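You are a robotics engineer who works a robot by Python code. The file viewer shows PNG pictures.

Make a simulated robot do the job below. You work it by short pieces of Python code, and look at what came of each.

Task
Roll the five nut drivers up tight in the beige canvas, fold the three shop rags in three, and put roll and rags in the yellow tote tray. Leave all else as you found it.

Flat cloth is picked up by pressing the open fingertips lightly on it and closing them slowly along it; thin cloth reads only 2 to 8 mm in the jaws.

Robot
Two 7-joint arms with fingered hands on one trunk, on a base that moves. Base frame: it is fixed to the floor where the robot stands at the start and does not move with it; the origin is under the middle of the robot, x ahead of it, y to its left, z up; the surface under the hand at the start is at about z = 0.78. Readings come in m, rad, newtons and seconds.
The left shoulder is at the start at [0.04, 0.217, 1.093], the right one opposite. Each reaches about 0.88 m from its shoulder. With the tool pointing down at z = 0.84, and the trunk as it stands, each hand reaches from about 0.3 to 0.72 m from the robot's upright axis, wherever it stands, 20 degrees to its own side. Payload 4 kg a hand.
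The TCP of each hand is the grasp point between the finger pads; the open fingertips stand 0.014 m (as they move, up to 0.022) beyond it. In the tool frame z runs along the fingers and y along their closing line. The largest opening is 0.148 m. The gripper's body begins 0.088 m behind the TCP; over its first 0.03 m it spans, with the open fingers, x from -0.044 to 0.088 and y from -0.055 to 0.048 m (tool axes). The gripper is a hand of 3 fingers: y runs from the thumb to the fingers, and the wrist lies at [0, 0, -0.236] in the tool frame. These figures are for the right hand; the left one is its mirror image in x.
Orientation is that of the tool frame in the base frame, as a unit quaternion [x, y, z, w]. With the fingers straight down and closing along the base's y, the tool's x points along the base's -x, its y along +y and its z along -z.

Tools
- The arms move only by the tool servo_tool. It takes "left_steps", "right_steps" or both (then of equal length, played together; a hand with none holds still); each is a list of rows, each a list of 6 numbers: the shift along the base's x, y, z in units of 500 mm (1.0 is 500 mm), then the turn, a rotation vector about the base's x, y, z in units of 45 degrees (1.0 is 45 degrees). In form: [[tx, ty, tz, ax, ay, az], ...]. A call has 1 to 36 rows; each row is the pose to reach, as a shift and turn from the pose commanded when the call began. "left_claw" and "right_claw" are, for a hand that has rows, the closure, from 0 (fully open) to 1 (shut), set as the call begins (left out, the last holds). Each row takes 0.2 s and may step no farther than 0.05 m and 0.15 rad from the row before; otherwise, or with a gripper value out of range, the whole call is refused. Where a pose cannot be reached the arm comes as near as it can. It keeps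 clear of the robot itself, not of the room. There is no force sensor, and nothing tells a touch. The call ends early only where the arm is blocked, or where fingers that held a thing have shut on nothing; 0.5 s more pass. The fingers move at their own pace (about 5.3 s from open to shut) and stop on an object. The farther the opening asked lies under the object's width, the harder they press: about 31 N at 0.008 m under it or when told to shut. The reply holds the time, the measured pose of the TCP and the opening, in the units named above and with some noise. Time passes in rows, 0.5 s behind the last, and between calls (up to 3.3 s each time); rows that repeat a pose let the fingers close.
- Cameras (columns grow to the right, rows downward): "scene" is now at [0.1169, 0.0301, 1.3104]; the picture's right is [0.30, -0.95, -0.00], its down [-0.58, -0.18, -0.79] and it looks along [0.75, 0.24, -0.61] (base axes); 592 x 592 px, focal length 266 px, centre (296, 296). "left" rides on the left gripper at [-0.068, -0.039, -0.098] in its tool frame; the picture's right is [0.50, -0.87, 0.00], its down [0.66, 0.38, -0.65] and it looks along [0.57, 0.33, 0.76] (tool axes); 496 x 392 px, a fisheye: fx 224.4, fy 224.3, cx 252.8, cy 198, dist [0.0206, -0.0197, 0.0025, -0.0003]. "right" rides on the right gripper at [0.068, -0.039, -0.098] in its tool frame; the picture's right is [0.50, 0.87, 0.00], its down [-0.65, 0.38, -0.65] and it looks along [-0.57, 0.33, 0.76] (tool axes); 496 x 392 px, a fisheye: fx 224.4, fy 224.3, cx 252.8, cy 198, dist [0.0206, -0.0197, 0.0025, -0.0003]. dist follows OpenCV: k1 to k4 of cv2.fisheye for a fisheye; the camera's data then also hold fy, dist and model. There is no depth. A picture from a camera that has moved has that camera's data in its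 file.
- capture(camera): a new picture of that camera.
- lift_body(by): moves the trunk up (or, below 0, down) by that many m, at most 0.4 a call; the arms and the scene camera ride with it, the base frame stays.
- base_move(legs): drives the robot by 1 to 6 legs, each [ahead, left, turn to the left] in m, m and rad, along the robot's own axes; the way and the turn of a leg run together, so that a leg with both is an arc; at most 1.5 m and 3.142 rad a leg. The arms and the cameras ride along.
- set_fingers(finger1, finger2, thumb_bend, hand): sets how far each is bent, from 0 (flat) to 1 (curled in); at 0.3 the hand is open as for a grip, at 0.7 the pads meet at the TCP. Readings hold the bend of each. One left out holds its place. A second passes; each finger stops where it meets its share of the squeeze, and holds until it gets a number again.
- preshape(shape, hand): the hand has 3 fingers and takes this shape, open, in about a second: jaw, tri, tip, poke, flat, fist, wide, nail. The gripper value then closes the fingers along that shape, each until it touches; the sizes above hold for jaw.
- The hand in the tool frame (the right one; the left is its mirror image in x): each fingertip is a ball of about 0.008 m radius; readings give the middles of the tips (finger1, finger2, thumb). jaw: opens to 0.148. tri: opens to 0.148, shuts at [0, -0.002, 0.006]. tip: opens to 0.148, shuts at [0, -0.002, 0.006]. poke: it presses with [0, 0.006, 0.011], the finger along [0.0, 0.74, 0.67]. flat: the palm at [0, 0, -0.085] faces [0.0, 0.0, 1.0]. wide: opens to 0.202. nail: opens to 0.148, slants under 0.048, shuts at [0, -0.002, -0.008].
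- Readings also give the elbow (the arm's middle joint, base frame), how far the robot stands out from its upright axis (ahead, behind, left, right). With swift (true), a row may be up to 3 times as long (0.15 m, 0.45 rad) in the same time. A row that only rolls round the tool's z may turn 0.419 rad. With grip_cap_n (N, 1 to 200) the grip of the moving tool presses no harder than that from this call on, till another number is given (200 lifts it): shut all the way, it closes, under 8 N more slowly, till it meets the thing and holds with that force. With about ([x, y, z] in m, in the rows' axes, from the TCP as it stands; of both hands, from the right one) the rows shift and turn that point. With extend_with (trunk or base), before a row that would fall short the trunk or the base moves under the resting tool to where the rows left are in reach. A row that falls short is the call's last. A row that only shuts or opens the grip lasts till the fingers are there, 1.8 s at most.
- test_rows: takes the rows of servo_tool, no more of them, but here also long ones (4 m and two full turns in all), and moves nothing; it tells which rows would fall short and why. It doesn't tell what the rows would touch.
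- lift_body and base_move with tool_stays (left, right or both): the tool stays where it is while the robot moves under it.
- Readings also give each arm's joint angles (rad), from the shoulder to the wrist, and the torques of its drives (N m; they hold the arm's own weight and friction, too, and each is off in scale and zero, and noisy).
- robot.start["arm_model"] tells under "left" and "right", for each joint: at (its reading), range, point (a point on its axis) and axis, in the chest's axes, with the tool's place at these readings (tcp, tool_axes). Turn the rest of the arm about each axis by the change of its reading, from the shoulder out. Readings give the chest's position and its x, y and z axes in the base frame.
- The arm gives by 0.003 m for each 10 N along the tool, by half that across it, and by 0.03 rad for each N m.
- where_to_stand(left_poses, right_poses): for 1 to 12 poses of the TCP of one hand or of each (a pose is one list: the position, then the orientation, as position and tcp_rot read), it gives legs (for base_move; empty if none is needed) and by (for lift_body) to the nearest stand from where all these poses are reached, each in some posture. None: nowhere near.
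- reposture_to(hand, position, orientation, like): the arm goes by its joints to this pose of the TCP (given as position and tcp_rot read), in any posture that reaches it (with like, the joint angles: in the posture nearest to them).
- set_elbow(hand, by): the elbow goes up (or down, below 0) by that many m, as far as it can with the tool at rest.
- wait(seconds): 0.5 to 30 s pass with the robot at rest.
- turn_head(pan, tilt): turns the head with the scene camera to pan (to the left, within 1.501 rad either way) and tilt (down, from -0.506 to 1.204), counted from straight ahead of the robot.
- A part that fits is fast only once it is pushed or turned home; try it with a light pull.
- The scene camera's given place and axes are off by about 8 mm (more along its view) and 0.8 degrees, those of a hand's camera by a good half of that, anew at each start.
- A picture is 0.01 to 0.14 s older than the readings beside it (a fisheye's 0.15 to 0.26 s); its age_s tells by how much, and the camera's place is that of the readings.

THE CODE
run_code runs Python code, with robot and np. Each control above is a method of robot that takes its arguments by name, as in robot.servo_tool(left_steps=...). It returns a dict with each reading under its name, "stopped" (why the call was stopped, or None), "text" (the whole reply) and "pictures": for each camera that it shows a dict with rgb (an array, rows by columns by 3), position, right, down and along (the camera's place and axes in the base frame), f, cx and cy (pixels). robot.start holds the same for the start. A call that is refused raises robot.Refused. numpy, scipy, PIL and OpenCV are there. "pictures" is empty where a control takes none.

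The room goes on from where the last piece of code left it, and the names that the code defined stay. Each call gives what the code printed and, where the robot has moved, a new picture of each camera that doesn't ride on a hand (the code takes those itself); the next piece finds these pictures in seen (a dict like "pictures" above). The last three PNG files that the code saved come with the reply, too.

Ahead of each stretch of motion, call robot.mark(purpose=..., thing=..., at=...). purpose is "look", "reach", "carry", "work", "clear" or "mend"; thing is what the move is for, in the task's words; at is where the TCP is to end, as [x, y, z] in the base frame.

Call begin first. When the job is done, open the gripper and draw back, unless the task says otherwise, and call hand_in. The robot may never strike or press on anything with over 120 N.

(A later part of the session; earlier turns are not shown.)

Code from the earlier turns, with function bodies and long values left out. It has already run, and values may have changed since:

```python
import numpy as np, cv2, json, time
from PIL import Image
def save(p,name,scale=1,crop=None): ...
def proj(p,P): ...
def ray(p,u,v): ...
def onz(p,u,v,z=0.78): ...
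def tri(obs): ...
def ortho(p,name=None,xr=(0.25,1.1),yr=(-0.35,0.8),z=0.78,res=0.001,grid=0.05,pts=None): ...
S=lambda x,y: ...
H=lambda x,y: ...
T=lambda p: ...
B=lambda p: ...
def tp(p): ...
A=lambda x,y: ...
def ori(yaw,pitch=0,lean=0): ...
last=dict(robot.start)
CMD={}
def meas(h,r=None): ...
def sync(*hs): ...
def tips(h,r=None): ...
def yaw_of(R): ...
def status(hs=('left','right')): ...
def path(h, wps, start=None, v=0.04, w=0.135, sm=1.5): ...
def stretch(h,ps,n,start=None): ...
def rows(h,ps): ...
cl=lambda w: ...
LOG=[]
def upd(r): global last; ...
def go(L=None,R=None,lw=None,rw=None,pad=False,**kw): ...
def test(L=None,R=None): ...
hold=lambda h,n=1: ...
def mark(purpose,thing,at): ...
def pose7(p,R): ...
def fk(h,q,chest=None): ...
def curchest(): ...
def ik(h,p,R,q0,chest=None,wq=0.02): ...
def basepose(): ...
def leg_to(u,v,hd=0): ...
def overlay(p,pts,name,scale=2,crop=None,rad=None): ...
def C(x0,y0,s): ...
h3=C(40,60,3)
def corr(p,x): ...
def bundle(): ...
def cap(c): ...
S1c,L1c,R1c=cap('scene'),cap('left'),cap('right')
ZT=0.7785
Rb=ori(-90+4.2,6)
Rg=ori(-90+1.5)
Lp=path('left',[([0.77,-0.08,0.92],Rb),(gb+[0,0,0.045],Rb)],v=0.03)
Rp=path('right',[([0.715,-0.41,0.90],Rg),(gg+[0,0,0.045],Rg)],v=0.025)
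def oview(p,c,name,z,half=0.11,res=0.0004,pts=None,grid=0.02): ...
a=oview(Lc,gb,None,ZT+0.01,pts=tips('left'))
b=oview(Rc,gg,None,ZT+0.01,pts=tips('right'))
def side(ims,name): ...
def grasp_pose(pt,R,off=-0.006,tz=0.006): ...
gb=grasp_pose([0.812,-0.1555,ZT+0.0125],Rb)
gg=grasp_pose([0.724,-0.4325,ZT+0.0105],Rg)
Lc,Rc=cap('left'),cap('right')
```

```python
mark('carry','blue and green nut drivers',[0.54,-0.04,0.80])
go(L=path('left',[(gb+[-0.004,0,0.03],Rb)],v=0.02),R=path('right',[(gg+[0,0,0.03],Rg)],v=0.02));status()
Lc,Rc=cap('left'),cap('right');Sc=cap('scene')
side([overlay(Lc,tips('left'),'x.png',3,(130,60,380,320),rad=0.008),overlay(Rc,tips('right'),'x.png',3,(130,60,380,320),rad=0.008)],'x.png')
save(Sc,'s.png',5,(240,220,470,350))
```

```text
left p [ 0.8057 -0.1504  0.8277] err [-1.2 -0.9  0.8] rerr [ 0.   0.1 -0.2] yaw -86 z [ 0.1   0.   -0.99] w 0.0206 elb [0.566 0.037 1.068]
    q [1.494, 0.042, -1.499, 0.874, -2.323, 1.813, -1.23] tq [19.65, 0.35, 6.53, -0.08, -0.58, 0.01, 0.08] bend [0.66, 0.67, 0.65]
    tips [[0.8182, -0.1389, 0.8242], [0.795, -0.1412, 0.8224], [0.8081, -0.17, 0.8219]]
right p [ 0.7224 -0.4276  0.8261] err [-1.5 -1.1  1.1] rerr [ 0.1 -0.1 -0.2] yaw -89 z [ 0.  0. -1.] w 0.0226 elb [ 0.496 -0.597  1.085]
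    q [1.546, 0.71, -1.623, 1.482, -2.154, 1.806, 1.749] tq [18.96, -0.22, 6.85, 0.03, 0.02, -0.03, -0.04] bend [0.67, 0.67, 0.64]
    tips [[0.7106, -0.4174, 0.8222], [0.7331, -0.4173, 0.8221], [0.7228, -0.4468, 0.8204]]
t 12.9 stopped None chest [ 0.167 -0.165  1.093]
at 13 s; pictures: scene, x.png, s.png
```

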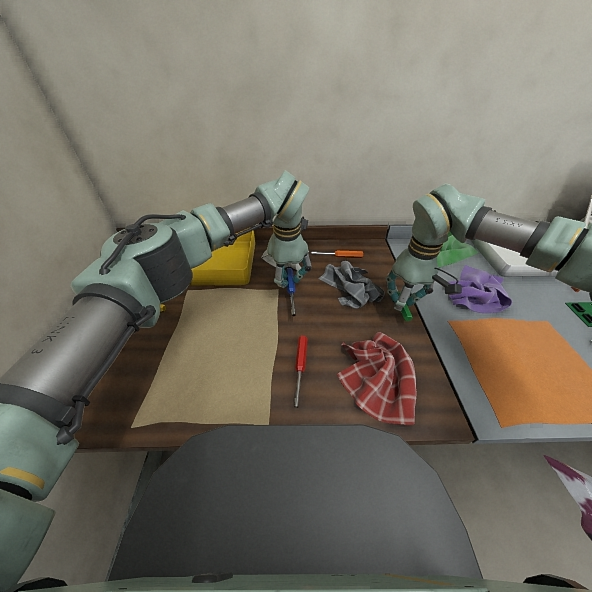

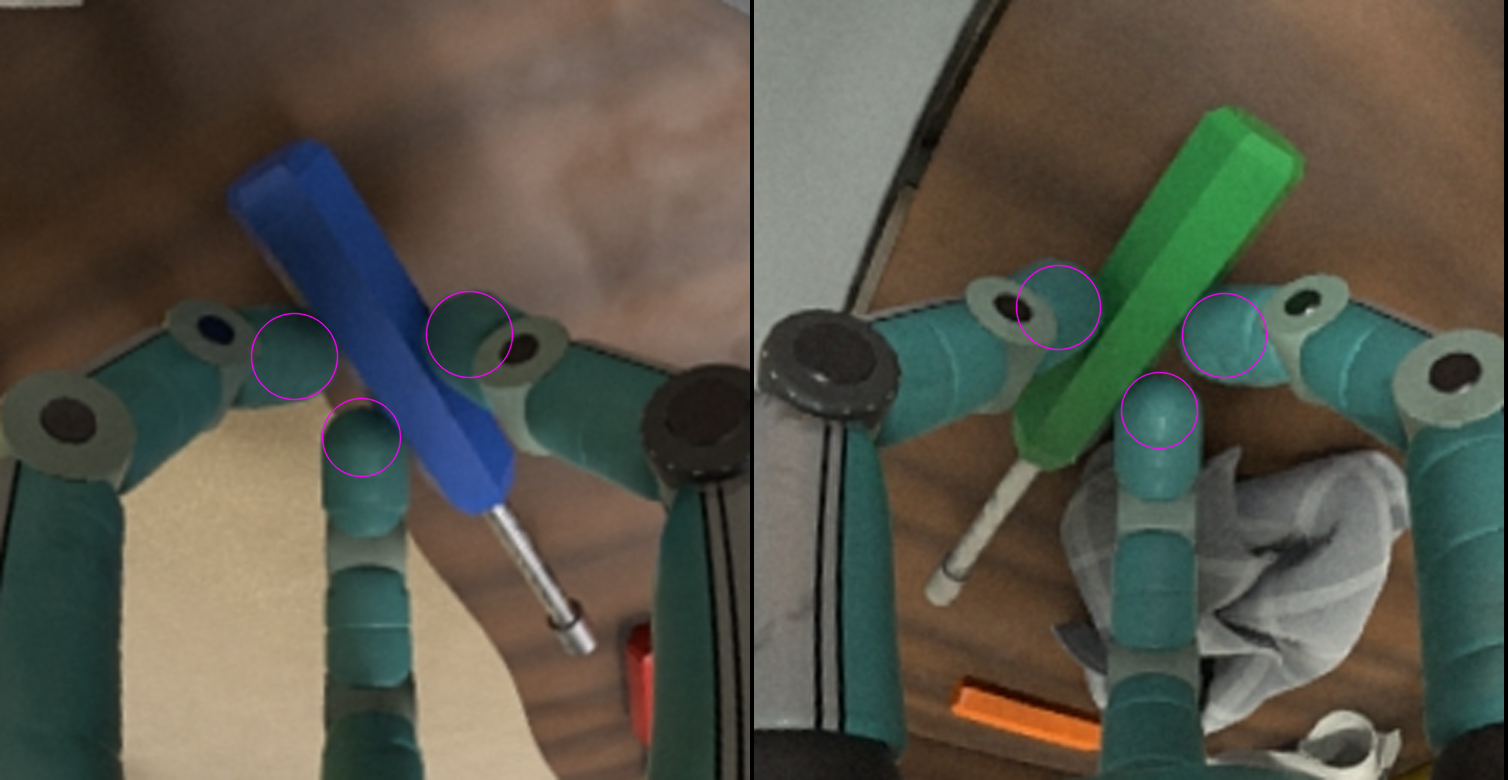

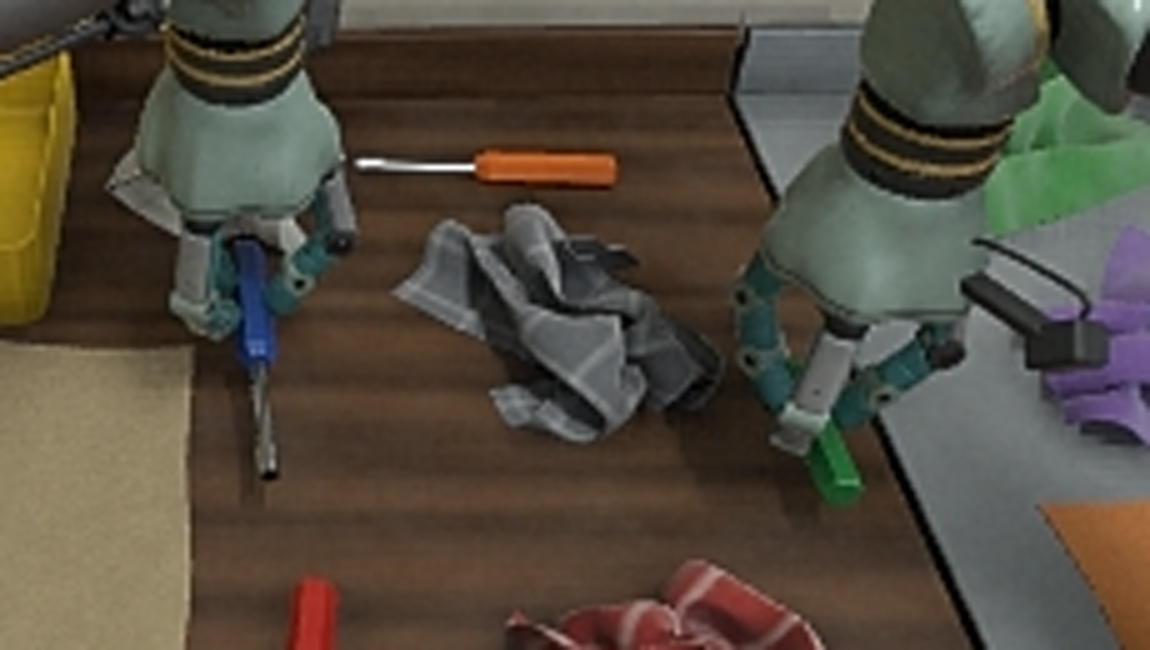

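```python
a3=C(130,60,3);s5=C(240,220,5)
def totool(h,P): p,R=meas(h);return R.inv().apply(np.array(P)-p)
def onplane(p,u,v,P0,n):
    d=ray(p,u,v);o=p['position'];return o+d*((np.array(P0)-o)@n)/(d@n)
X,e=tri([(Lc,*a3(578,646)),(Sc,*s5(268,472))]);print('blue socket',X,e,totool('left',X))
pl,Rl=meas('left');pr,Rr=meas('right')
print('blue butt',totool('left',onplane(Lc,*a3(272,170),pl+Rl.apply([0,-0.005,0]),Rl.apply([0,1,0]))),'neck',totool('left',onplane(Lc,*a3(490,505),pl+Rl.apply([0,-0.005,0]),Rl.apply([0,1,0]))))
X,e=tri([(Rc,*a3(1262-754,135)),(Sc,*s5(843,492))]);print('green butt',X,e,totool('right',X))
for q in[(940-754,597),(1028-754,462)]: print('green',totool('right',onplane(Rc,*a3(*q),pr+Rr.apply([0,-0.005,0]),Rr.apply([0,1,0]))))
# thumb joints (right hand): plane x=+0.009
for q in[(1013-754,307),(830-754,352)]: print('thumb joint',totool('right',onplane(Rc,*a3(*q),pr+Rr.apply([0.009,0,0]),Rr.apply([1,0,0]))))
p1,R1_=meas('right',LOG[1])
for q in[(243,191),(211,338),(300,770)]: print('open thumb joint',R1_.inv().apply(onplane(R1c,*h3(*q),p1+R1_.apply([0.009,0,0]),R1_.apply([1,0,0]))-p1))
```

```text
blue socket [ 0.69066824 -0.16253432  0.81450518] [array([-0.4,  0.1]), array([0.2, 0. ])] [ 0.11638349 -0.00392063  0.00121806]
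blue butt [-0.04400966 -0.005       0.00946382] neck [ 0.04296037 -0.005       0.00366862]
green butt [ 0.67650203 -0.43250307  0.81346725] [array([ 0., -0.]), array([-0., -0.])] [ 0.04601346 -0.00385667  0.01251709]
green [-0.10952146 -0.005       0.0074293 ]
green [-0.04481314 -0.005       0.01017501]
thumb joint [ 0.009      -0.02962752 -0.01500921]
thumb joint [ 0.009      -0.05040053 -0.0406721 ]
open thumb joint [ 0.009      -0.07706039 -0.01797201]
open thumb joint [ 0.009      -0.06537225 -0.04779065]
open thumb joint [ 0.009      -0.04029864 -0.0880215 ]
at 13 s; pictures: none, as the robot has not moved
```

```python
def elbows(h,ps,q0=None):
    q=np.array(q0 if q0 is not None else last[h+'_joint angles']);out=[]
    for p,R in ps:
        q,e,er,pts=ik(h,p,R,q,wq=0.01);out.append(np.r_[pts[3],e,er,q])
    return np.array(out)
ZC=ZT+0.002
pA=np.array([0.5355,-0.042,0.8015])
Rp=path('right',[([0.70,-0.39,0.875],ori(-75)),([0.56,-0.09,0.865],ori(0)),(pA+[0,0,0.02],ori(0),0.03),(pA,ori(0),0.012)])
Lp=path('left',[([0.775,-0.12,0.885],ori(-75,4)),([0.66,0.115,0.89],ori(0))],v=0.035)
np.set_printoptions(suppress=True,linewidth=170,precision=4)
print(len(Lp),len(Rp));print(elbows('left',Lp)[::3].round(3))
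test(L=Lp+[Lp[-1]]*(len(Rp)-len(Lp)),R=Rp);
```

```text
14 17
[[ 0.568  0.038  1.071  0.     0.     1.501  0.054 -1.496  0.877 -2.318  1.829 -1.219]
 [ 0.564  0.11   1.095  0.     0.     1.563  0.252 -1.459  1.203 -2.334  2.003 -0.893]
 [ 0.544  0.183  1.084  0.     0.     1.526  0.457 -1.399  1.451 -2.389  2.101 -0.528]
 [ 0.511  0.246  1.074  0.     0.     1.479  0.65  -1.327  1.626 -2.427  2.189 -0.219]
 [ 0.47   0.299  1.065  0.     0.     1.425  0.829 -1.248  1.74  -2.446  2.254  0.037]]
every row is in reach
left fingertips at the last pose, as now bent (base frame): [[0.542, 0.379, 0.887], [0.551, 0.357, 0.888], [0.573, 0.379, 0.886]]
right fingertips at the last pose, as now bent (base frame): [[0.501, 0.163, 0.799], [0.492, 0.183, 0.799], [0.523, 0.185, 0.797]]
at 13 s; pictures: scene
```

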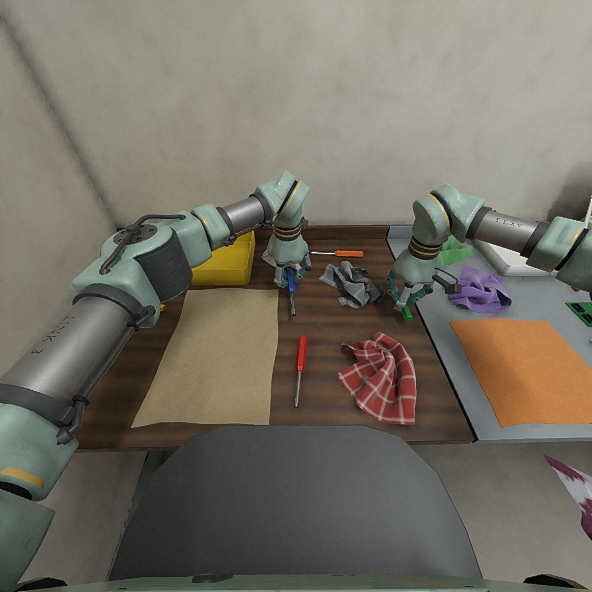

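```python
mark('carry','green nut driver',pA)
go(L=Lp,R=Rp,pad=True);status()
go(R=hold('right'),rw=0.045);status(['right'])
Lc,Rc=cap('left'),cap('right');Sc=cap('scene')
side([overlay(Lc,tips('left'),'x.png',1.5,rad=0.008),overlay(Rc,tips('right'),'x.png',1.5,rad=0.008)],'x.png')
oview(Rc,[0.55,-0.0],'o.png',ZC+0.01,half=0.14,pts=tips('right'));
```

```text
left p [0.6589 0.1143 0.8916] err [-1.1 -0.7  1.6] rerr [0.2 0.4 0.1] yaw 0 z [-0.01  0.   -1.  ] w 0.0206 elb [0.464 0.307 1.072]
    q [1.45, 0.85, -1.271, 1.77, -2.419, 2.251, 0.099] tq [14.39, 2.3, 7.52, -0.75, -0.36, -0.09, -0.04] bend [0.66, 0.67, 0.65]
    tips [[0.6481, 0.1271, 0.8869], [0.6489, 0.1037, 0.8874], [0.6784, 0.1147, 0.8855]]
right p [ 0.5344 -0.0433  0.8027] err [-1.1 -1.3  1.2] rerr [0.4 0.1 0.1] yaw 0 z [-0.    0.01 -1.  ] w 0.0226 elb [ 0.561 -0.321  1.081]
    q [1.545, -0.086, -1.716, 1.707, -2.143, 1.714, 1.269] tq [17.37, -0.39, 6.56, -0.03, 0.11, -0.05, -0.15] bend [0.67, 0.67, 0.64]
    tips [[0.5239, -0.0549, 0.7987], [0.5243, -0.0324, 0.7988], [0.5536, -0.0432, 0.797]]
t 17.5 stopped None chest [ 0.166 -0.162  1.094]
right p [ 0.5344 -0.0429  0.8033] err [-1.1 -0.9  1.8] rerr [-0.2  0.1  0.1] yaw 0 z [-0. -0. -1.] w 0.0454 elb [ 0.561 -0.319  1.082]
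    q [1.548, -0.091, -1.717, 1.7, -2.14, 1.719, 1.265] tq [15.88, 0.97, 6.47, 0.06, -0.02, -0.17, -0.1] bend [0.58, 0.58, 0.57]
    tips [[0.5194, -0.0704, 0.7978], [0.5191, -0.0173, 0.797], [0.5641, -0.0427, 0.7969]]
t 18.5 stopped None chest [ 0.166 -0.162  1.094]
at 19 s; pictures: scene, x.png, o.png
```

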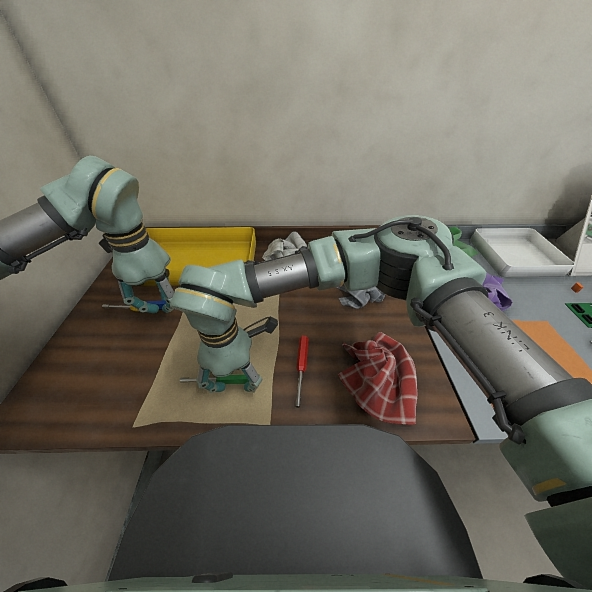

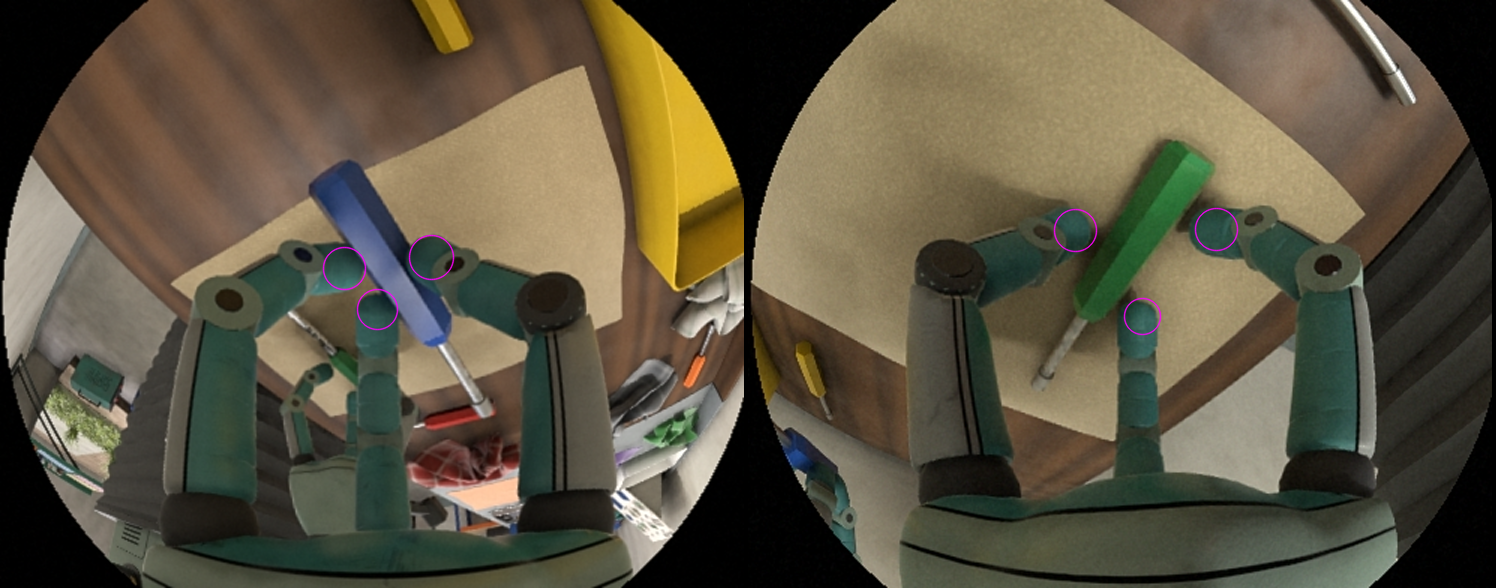

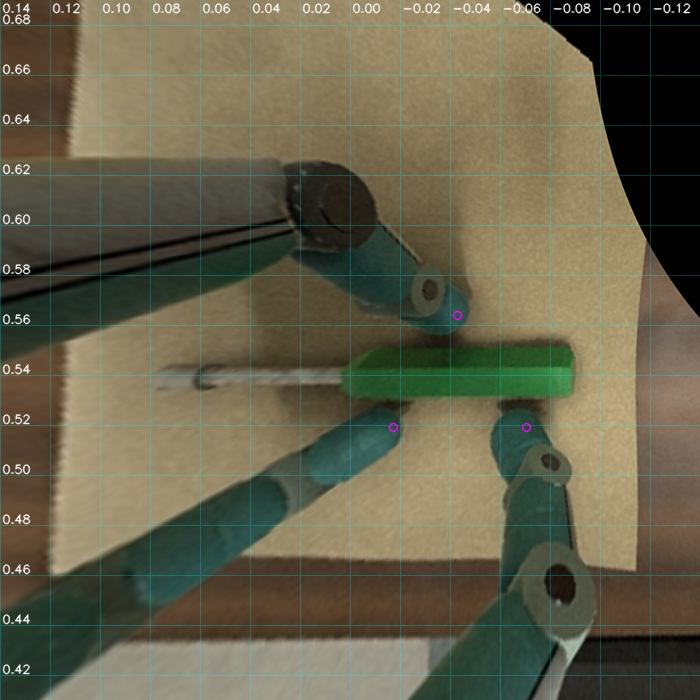

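```python
for pt in (14,17,20,23,26):
    Ro=ori(-4.5,pt);g=grasp_pose([0.9645,-0.337,ZT+0.0085+0.0145*np.sin(np.radians(pt))],Ro,off=-0.0045)
    print(pt,g);test(R=path('right',[([0.56,-0.1,0.88],ori(0)),([0.85,-0.33,0.89],Ro),(g+[0,0,0.03],Ro),(g,Ro)]))
```

```text
14 [ 0.9587 -0.3366  0.7952]
right hand would fall short: row 15, 16, 17, 18 (row 15: the arm is stretched; short by 0.009 m and 0.0 rad; no clear posture reaches the last pose from here; it does with the base 0.2 m ahead and 0.0 to the left; with extend_with the robot looks for a place from which the rows are in reach)
right fingertips at the last pose, as now bent (base frame): [[1.009, 0.05, 0.787], [0.991, 0.099, 0.788], [1.041, 0.089, 0.798]]
17 [ 0.9585 -0.3366  0.7957]
right hand would fall short: row 16, 17, 18 (row 16: the arm is stretched; short by 0.033 m and 0.0 rad; no clear posture reaches the last pose from here; it does with the base 0.1 m ahead and 0.0 to the left; with extend_with the robot looks for a place from which the rows are in reach)
right fingertips at the last pose, as now bent (base frame): [[1.009, 0.05, 0.786], [0.991, 0.1, 0.788], [1.041, 0.089, 0.8]]
20 [ 0.9582 -0.3366  0.7961]
right hand would fall short: row 16, 17, 18 (row 16: the arm is stretched; short by 0.019 m and 0.0 rad; no clear posture reaches the last pose from here; it does with the base 0.1 m ahead and 0.0 to the left; it does with the tool turned by [0.175, -0.489, -0.017] rad about the base axes; with extend_with the robot looks for a place from which the rows are in reach)
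right fingertips at the last pose, as now bent (base frame): [[1.009, 0.05, 0.786], [0.991, 0.1, 0.787], [1.04, 0.089, 0.802]]
23 [ 0.958  -0.3366  0.7964]
right hand would fall short: row 16, 17, 18 (row 16: the arm is stretched; short by 0.005 m and 0.0 rad; no clear posture reaches the last pose from here; it does with the base 0.1 m ahead and 0.0 to the left; it does with the tool turned by [0.175, -0.489, -0.017] rad about the base axes; with extend_with the robot looks for a place from which the rows are in reach)
right fingertips at the last pose, as now bent (base frame): [[1.01, 0.05, 0.785], [0.992, 0.1, 0.787], [1.04, 0.089, 0.804]]
26 [ 0.9578 -0.3366  0.7968]
right hand would fall short: row 17, 18 (row 17: the arm is stretched; short by 0.017 m and 0.0 rad; no clear posture reaches the last pose from here; it does with the base 0.1 m ahead and 0.0 to the left; it does with the tool turned by [0.175, -0.489, -0.017] rad about the base axes; with extend_with the robot looks for a place from which the rows are in reach)
right fingertips at the last pose, as now bent (base frame): [[1.01, 0.05, 0.785], [0.992, 0.1, 0.787], [1.039, 0.089, 0.806]]
at 19 s; pictures: scene
```

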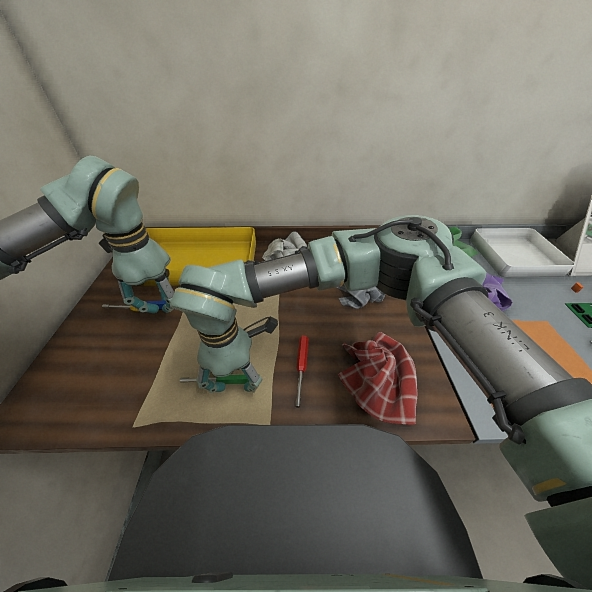

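```python
Ro=ori(-4.5,32);go_=grasp_pose([0.9645,-0.337,ZT+0.008+0.0145*np.sin(np.radians(32))],Ro,off=-0.0045)
Rp=path('right',[([0.538,-0.05,0.85],ori(0),0.03),([0.64,-0.2,0.89],ori(-2,10)),([0.88,-0.33,0.885],Ro),(go_+[-0.012,0,0.04],Ro,0.03)],v=0.045)
pB=np.array([0.555,0.065,0.8032])
Lp=hold('left',4)+path('left',[([0.565,0.068,0.85],ori(0)),(pB+[0,0,0.015],ori(0),0.02),(pB,ori(0),0.01)],v=0.025)
print(len(Rp),len(Lp));r=test(R=Rp+[(go_,Ro)])
if 'every row' in r['text']:
    mark('carry','blue nut driver',pB)
    go(L=Lp,R=Rp,pad=True,rw=0.052);status()
    Lc,Rc=cap('left'),cap('right')
    a=oview(Lc,[0.55,0.02],None,ZC+0.012,half=0.12,pts=tips('left'));b=oview(Rc,go_,None,ZT+0.01,half=0.12,pts=tips('right'));side([a,b],'o.png')
    side([overlay(Lc,tips('left'),'x.png',1.5,rad=0.008),overlay(Rc,tips('right'),'x.png',1.5,rad=0.008)],'x.png')
```

```text
17 14
every row is in reach
right fingertips at the last pose, as now bent (base frame): [[1.011, 0.051, 0.784], [0.993, 0.1, 0.786], [1.038, 0.088, 0.809]]
left p [0.5536 0.0639 0.8051] err [-1.4 -1.1  1.9] rerr [0.2 0.4 0.1] yaw 0 z [-0.01  0.   -1.  ] w 0.0206 elb [0.439 0.315 0.999]
    q [1.15, 0.88, -1.204, 2.208, -2.534, 2.189, 0.497] tq [11.1, 3.7, 7.14, 0.24, -0.39, -0.04, -0.02] bend [0.66, 0.67, 0.65]
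    tips [[0.5429, 0.0767, 0.8004], [0.5436, 0.0533, 0.8009], [0.5732, 0.0643, 0.799]]
right p [ 0.9447 -0.3372  0.8385] err [-0.8 -0.5  1.6] rerr [-0.1  0.1  0.1] yaw -5 z [ 0.53 -0.   -0.85] w 0.053 elb [ 0.56  -0.447  1.073]
    q [1.522, 0.26, -1.674, 0.778, -2.155, 1.15, 0.394] tq [22.95, 0.69, 4.35, -0.39, -0.19, -0.54, 0.02] bend [0.56, 0.56, 0.55]
    tips [[0.9314, -0.3657, 0.823], [0.9353, -0.3071, 0.8257], [0.9766, -0.3399, 0.8514]]
t 23.2 stopped None chest [ 0.166 -0.163  1.092]
at 23 s; pictures: scene, o.png, x.png
```

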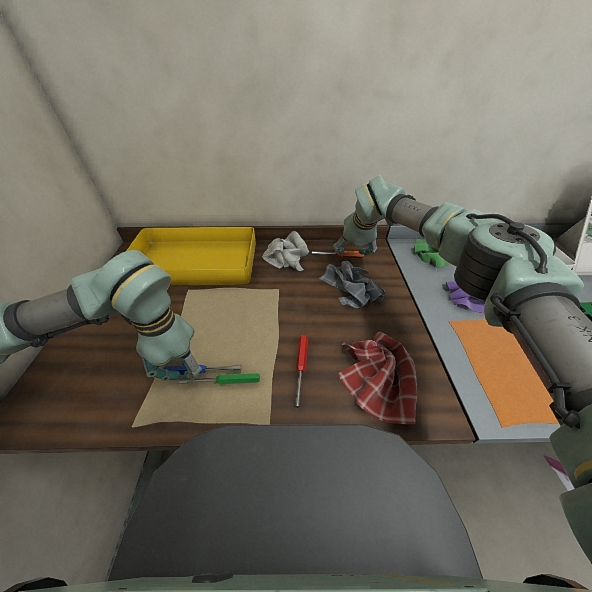

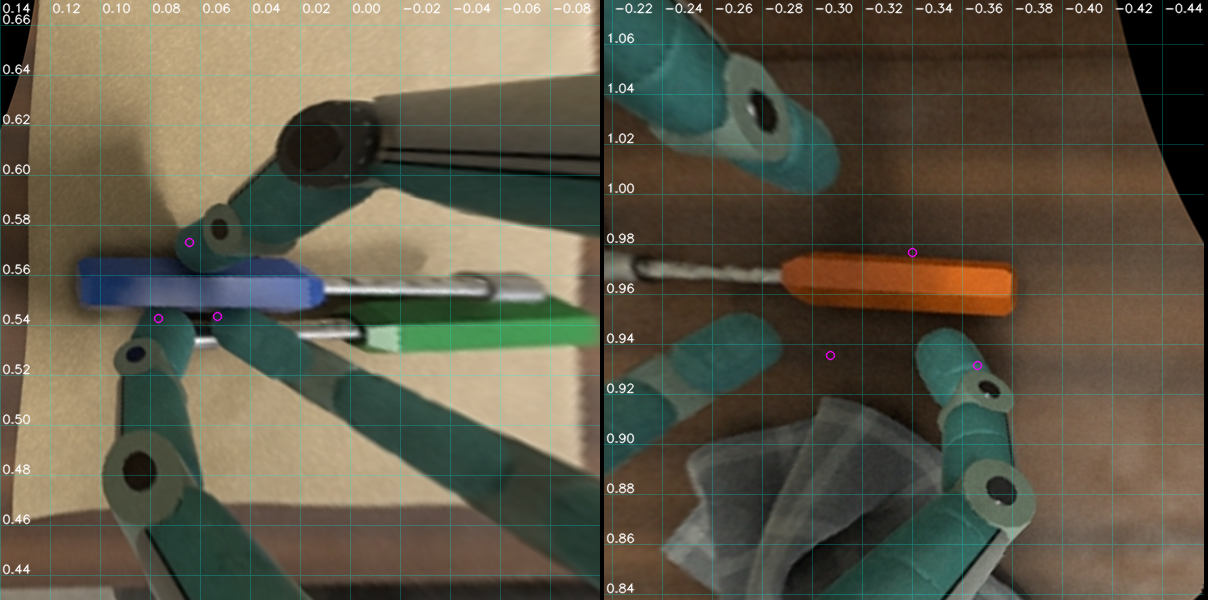

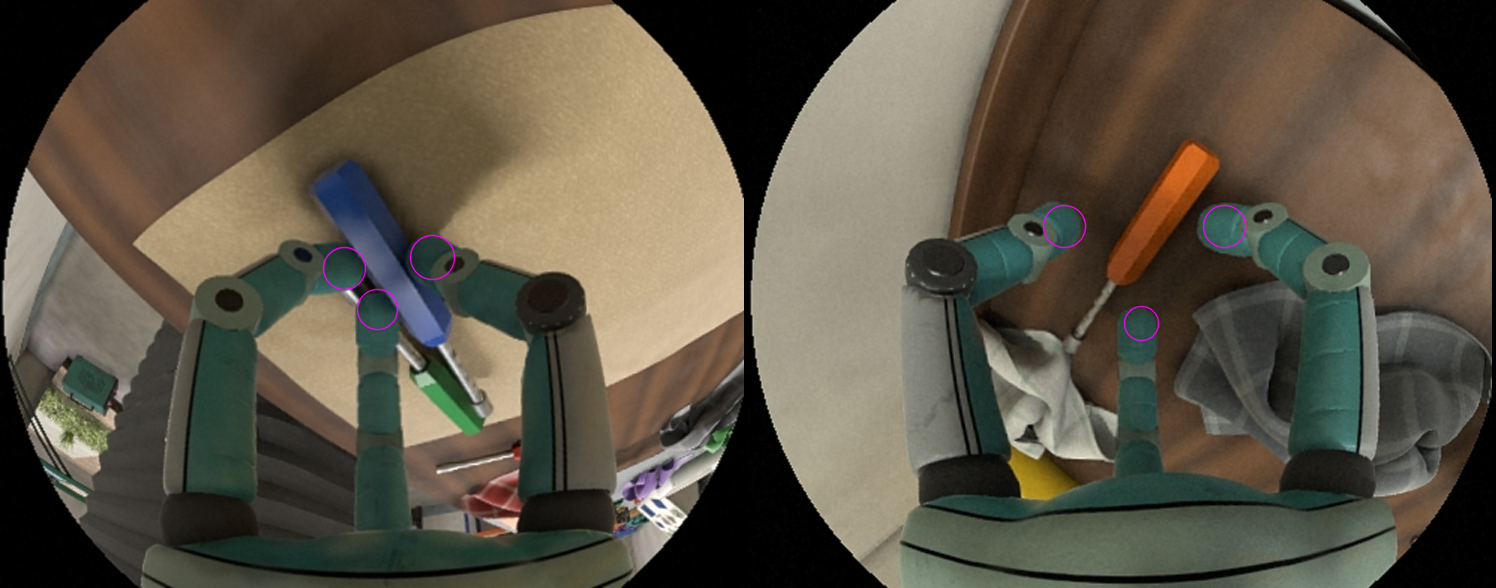

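```python
for h in CMD: CMD[h]=(CMD[h][0]+[-0.0011,-0.0009,0.0016],CMD[h][1])
Ro=ori(-3.5,32);go_=grasp_pose([0.9645,-0.333,ZT+0.0075+0.0145*np.sin(np.radians(32))],Ro,off=-0.0045)
mark('reach','orange nut driver',go_)
Rp=path('right',[(go_+[-0.001,0,0.0045],Ro)],v=0.015)
go(L=hold('left',len(Rp)),R=Rp,lw=0.043);status()
Rp=path('right',[(go_,Ro)],v=0.002,sm=0.5);Rp+= [Rp[-1]]*3
Lp=path('left',[([0.556,0.066,0.85],ori(0),0.025),([0.62,0.11,0.875],ori(0))],v=0.04)
go(L=Lp,R=Rp,rw=0.008,pad=True);status()
Lc,Rc=cap('left'),cap('right')
a=oview(Lc,[0.55,0.02],None,ZC+0.01,half=0.12);b=oview(Rc,go_,None,ZT+0.01,half=0.12,pts=tips('right'));side([a,b],'o.png')
side([overlay(Lc,tips('left'),'x.png',1.5,rad=0.008),overlay(Rc,tips('right'),'x.png',1.5,rad=0.008)],'x.png')
```

```text
left p [0.5534 0.064  0.8054] err [-0.5 -0.1  0.6] rerr [0.2 0.4 0.1] yaw 0 z [-0.01  0.   -1.  ] w 0.0419 elb [0.439 0.315 0.999]
    q [1.15, 0.88, -1.204, 2.206, -2.534, 2.189, 0.496] tq [10.73, 3.31, 7.12, 0.09, -0.33, -0.05, 0.0] bend [0.58, 0.58, 0.59]
    tips [[0.5382, 0.0907, 0.7992], [0.5383, 0.0373, 0.7993], [0.5835, 0.0638, 0.7997]]
right p [ 0.9567 -0.3328  0.8031] err [ 0.2 -0.1  2.2] rerr [ 0.2  0.2 -0.1] yaw -4 z [ 0.53  0.   -0.85] w 0.053 elb [ 0.562 -0.41   1.047]
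    q [1.45, 0.157, -1.635, 0.541, -2.098, 1.07, 0.26] tq [20.25, -0.53, 3.02, -0.6, -0.06, -0.47, -0.04] bend [0.57, 0.56, 0.55]
    tips [[0.9438, -0.361, 0.789], [0.9469, -0.303, 0.7902], [0.9886, -0.3351, 0.816]]
t 24.7 stopped None chest [ 0.165 -0.163  1.092]
left p [0.6192 0.1099 0.8754] err [-0.8 -0.1  0.4] rerr [-0.1  0.1  0. ] yaw 0 z [-0. -0. -1.] w 0.0419 elb [0.445 0.323 1.056]
    q [1.375, 0.913, -1.229, 1.948, -2.417, 2.239, 0.211] tq [12.96, 3.36, 6.59, -0.93, -0.56, -0.11, -0.12] bend [0.58, 0.58, 0.59]
    tips [[0.6041, 0.1366, 0.869], [0.6041, 0.0832, 0.8694], [0.6494, 0.1097, 0.8698]]
right p [ 0.9585 -0.3323  0.798 ] err [0.9 0.4 1.6] rerr [0.3 0.1 0. ] yaw -4 z [ 0.53  0.   -0.85] w 0.0237 elb [ 0.562 -0.405  1.043]
    q [1.438, 0.143, -1.63, 0.51, -2.089, 1.052, 0.244] tq [19.96, 0.06, 3.19, -0.2, 0.03, -0.31, -0.14] bend [0.68, 0.68, 0.63]
    tips [[0.9533, -0.3421, 0.7901], [0.9544, -0.3213, 0.7914], [0.9769, -0.3337, 0.8037]]
t 26.5 stopped None chest [ 0.166 -0.163  1.092]
at 26 s; pictures: scene, o.png, x.png
```

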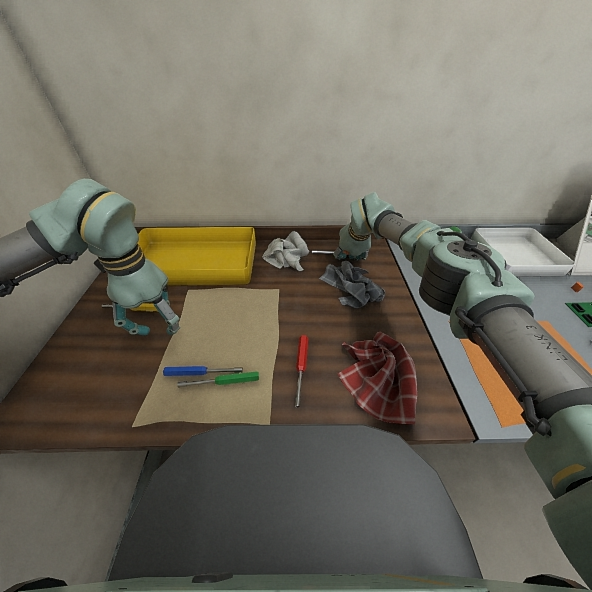

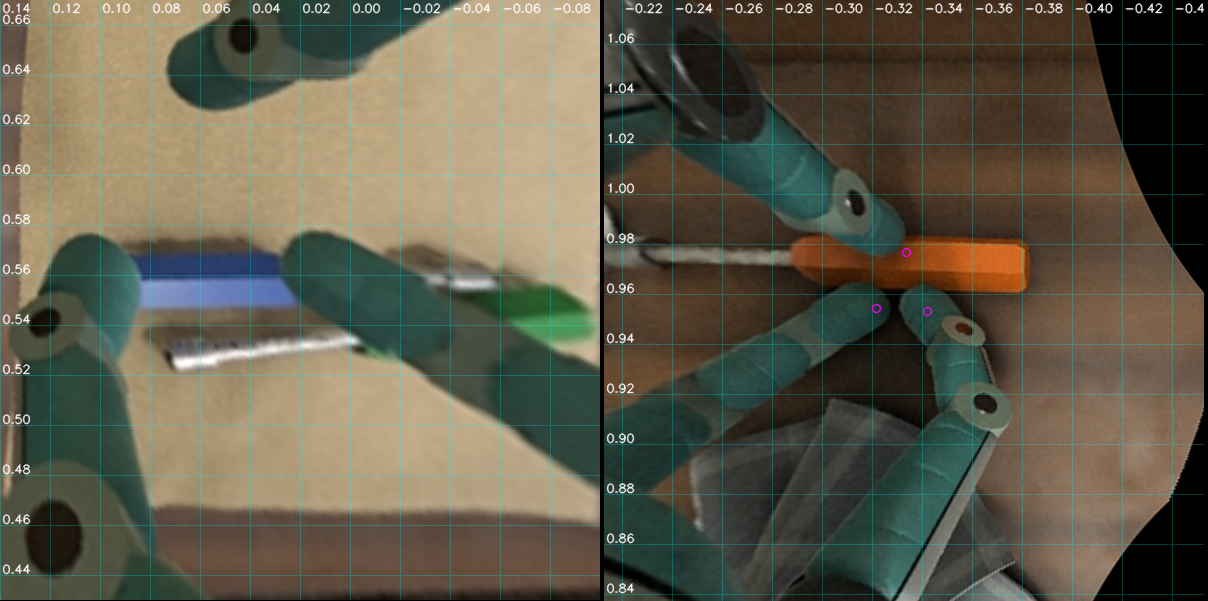

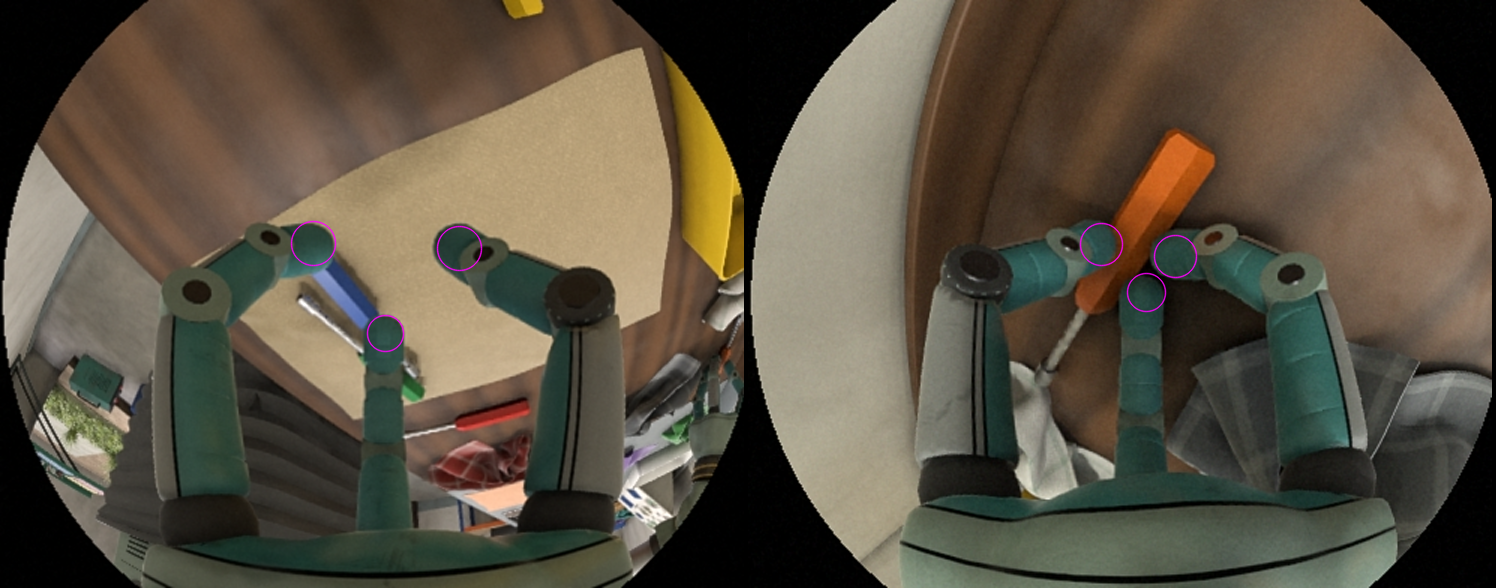

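```python
ZT=0.78;ZC=0.782
mark('carry','orange nut driver',[0.575,-0.04,0.805])
go(R=path('right',[(go_+[-0.008,0,0.025],Ro)],v=0.01));status(['right'])
Rc=cap('right');Sc=cap('scene')
overlay(Rc,tips('right'),'x.png',3,(130,60,380,320),rad=0.008);save(Sc,'s.png',6,(280,200,420,320))
```

```text
STOPPED stopped in row 5 (right hand): the held thing left the tool; the commanded pose is now the measured one
 -1.663, 0.696, -2.135, 1.114, 0.347]
right_joint torques: [22.45, 0.66, 3.77, 0.17, -0.28, -0.47, -0.09]
right_elbow: [0.688, -0.168, 1.061]
right joints allow a turn about the tool's z of: [2.793, -3.316]
trunk travel left (down, up): [-0.263, 0.243]
robot x, y, heading: [0.2126, -0.0847, 0.417]
stands out: [0.82, 0.28, 0.56, 0.34]
chest position: [0.218, -0.0814, 1.0924]
chest axes: [[0.9158, 0.4015, -0.0052], [-0.4015, 0.9159, -0.0009], [0.0044, 0.0029, 1.0]]
head pan, tilt: [0.0, 0.801]
stopped in row 5 (right hand): the held thing left the tool; the commanded pose is now the measured one
right p [ 0.9495 -0.3325  0.8213] err [0. 0. 0.] rerr [0. 0. 0.] yaw -4 z [ 0.53  0.   -0.85] w 0.0086 elb [ 0.561 -0.432  1.061]
    q [1.491, 0.222, -1.663, 0.696, -2.135, 1.114, 0.347] tq [22.45, 0.66, 3.77, 0.17, -0.28, -0.47, -0.09] bend [0.7, 0.7, 0.68]
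    tips [[0.9482, -0.3393, 0.8152], [0.9483, -0.3246, 0.8164], [0.9609, -0.3334, 0.823]]
t 28.1 stopped stopped in row 5 (right hand): the held thing left the tool; the commanded pose is now the measured one chest [ 0.166 -0.163  1.092]
at 28 s; pictures: scene, x.png, s.png
```

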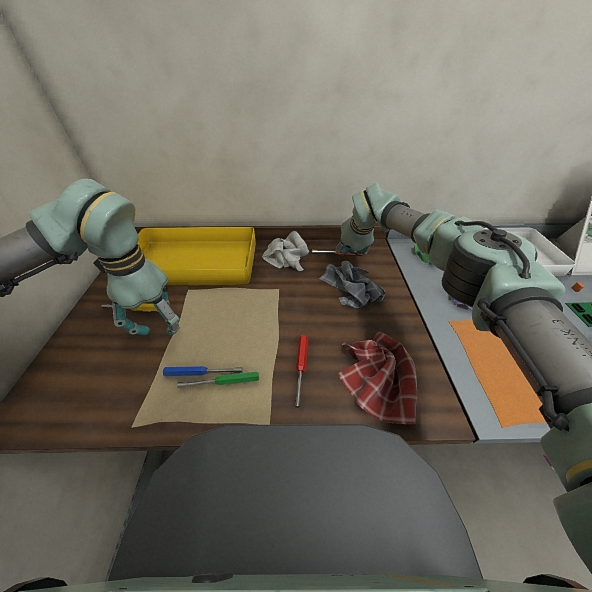

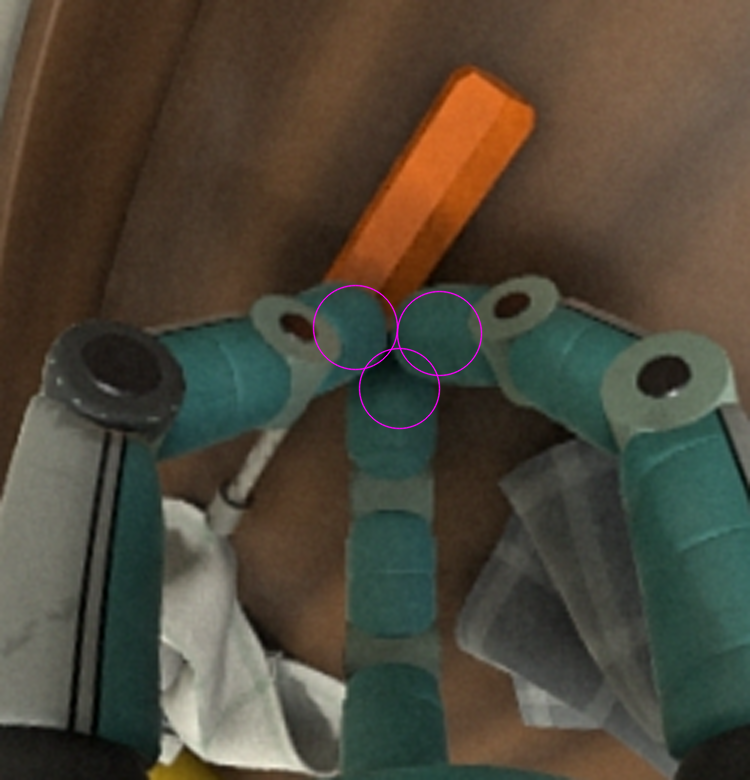

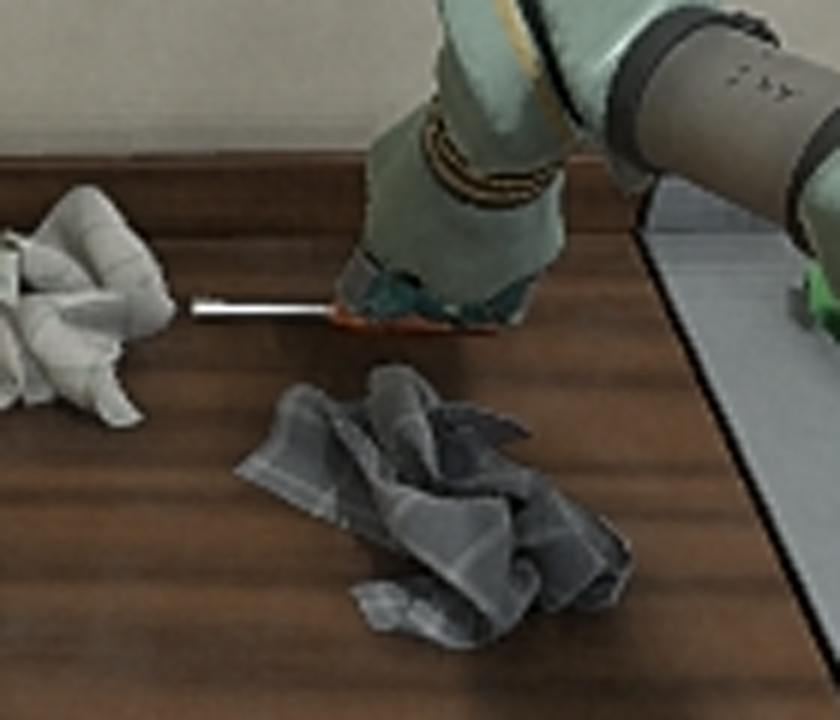

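```python
Lc=cap('left');save(Lc,'l.png',5,(0,150,250,392));save(L1c,'l1.png',5,(330,110,496,392));print(Lc['position'],L1c['position'],Sc['position'])
print([onz(Sc,u,v,z).round(3) for z in(0.78,0.9,0.95,1.0) for u,v in[(215,425),(385,425),(160,465),(437,462)]])
oview(Rc,go_,'o.png',ZT+0.01,half=0.12);
```

```text
[0.6579 0.1794 0.9712] [0.7427 0.1591 1.0784] [ 0.2785 -0.1637  1.2974]
[array([ 0.452, -0.016,  0.78 ]), array([ 0.449, -0.329,  0.78 ]), array([0.389, 0.064, 0.78 ]), array([ 0.39 , -0.403,  0.78 ]), array([ 0.412, -0.05 ,  0.9  ]), array([ 0.41 , -0.291,  0.9  ]), array([0.363, 0.011, 0.9  ]), array([ 0.364, -0.347,  0.9  ]), array([ 0.395, -0.064,  0.95 ]), array([ 0.393, -0.275,  0.95 ]), array([ 0.353, -0.011,  0.95 ]), array([ 0.353, -0.324,  0.95 ]), array([ 0.378, -0.079,  1.   ]), array([ 0.377, -0.259,  1.   ]), array([ 0.342, -0.033,  1.   ]), array([ 0.342, -0.301,  1.   ])]
at 28 s; pictures: l.png, l1.png, o.png
```

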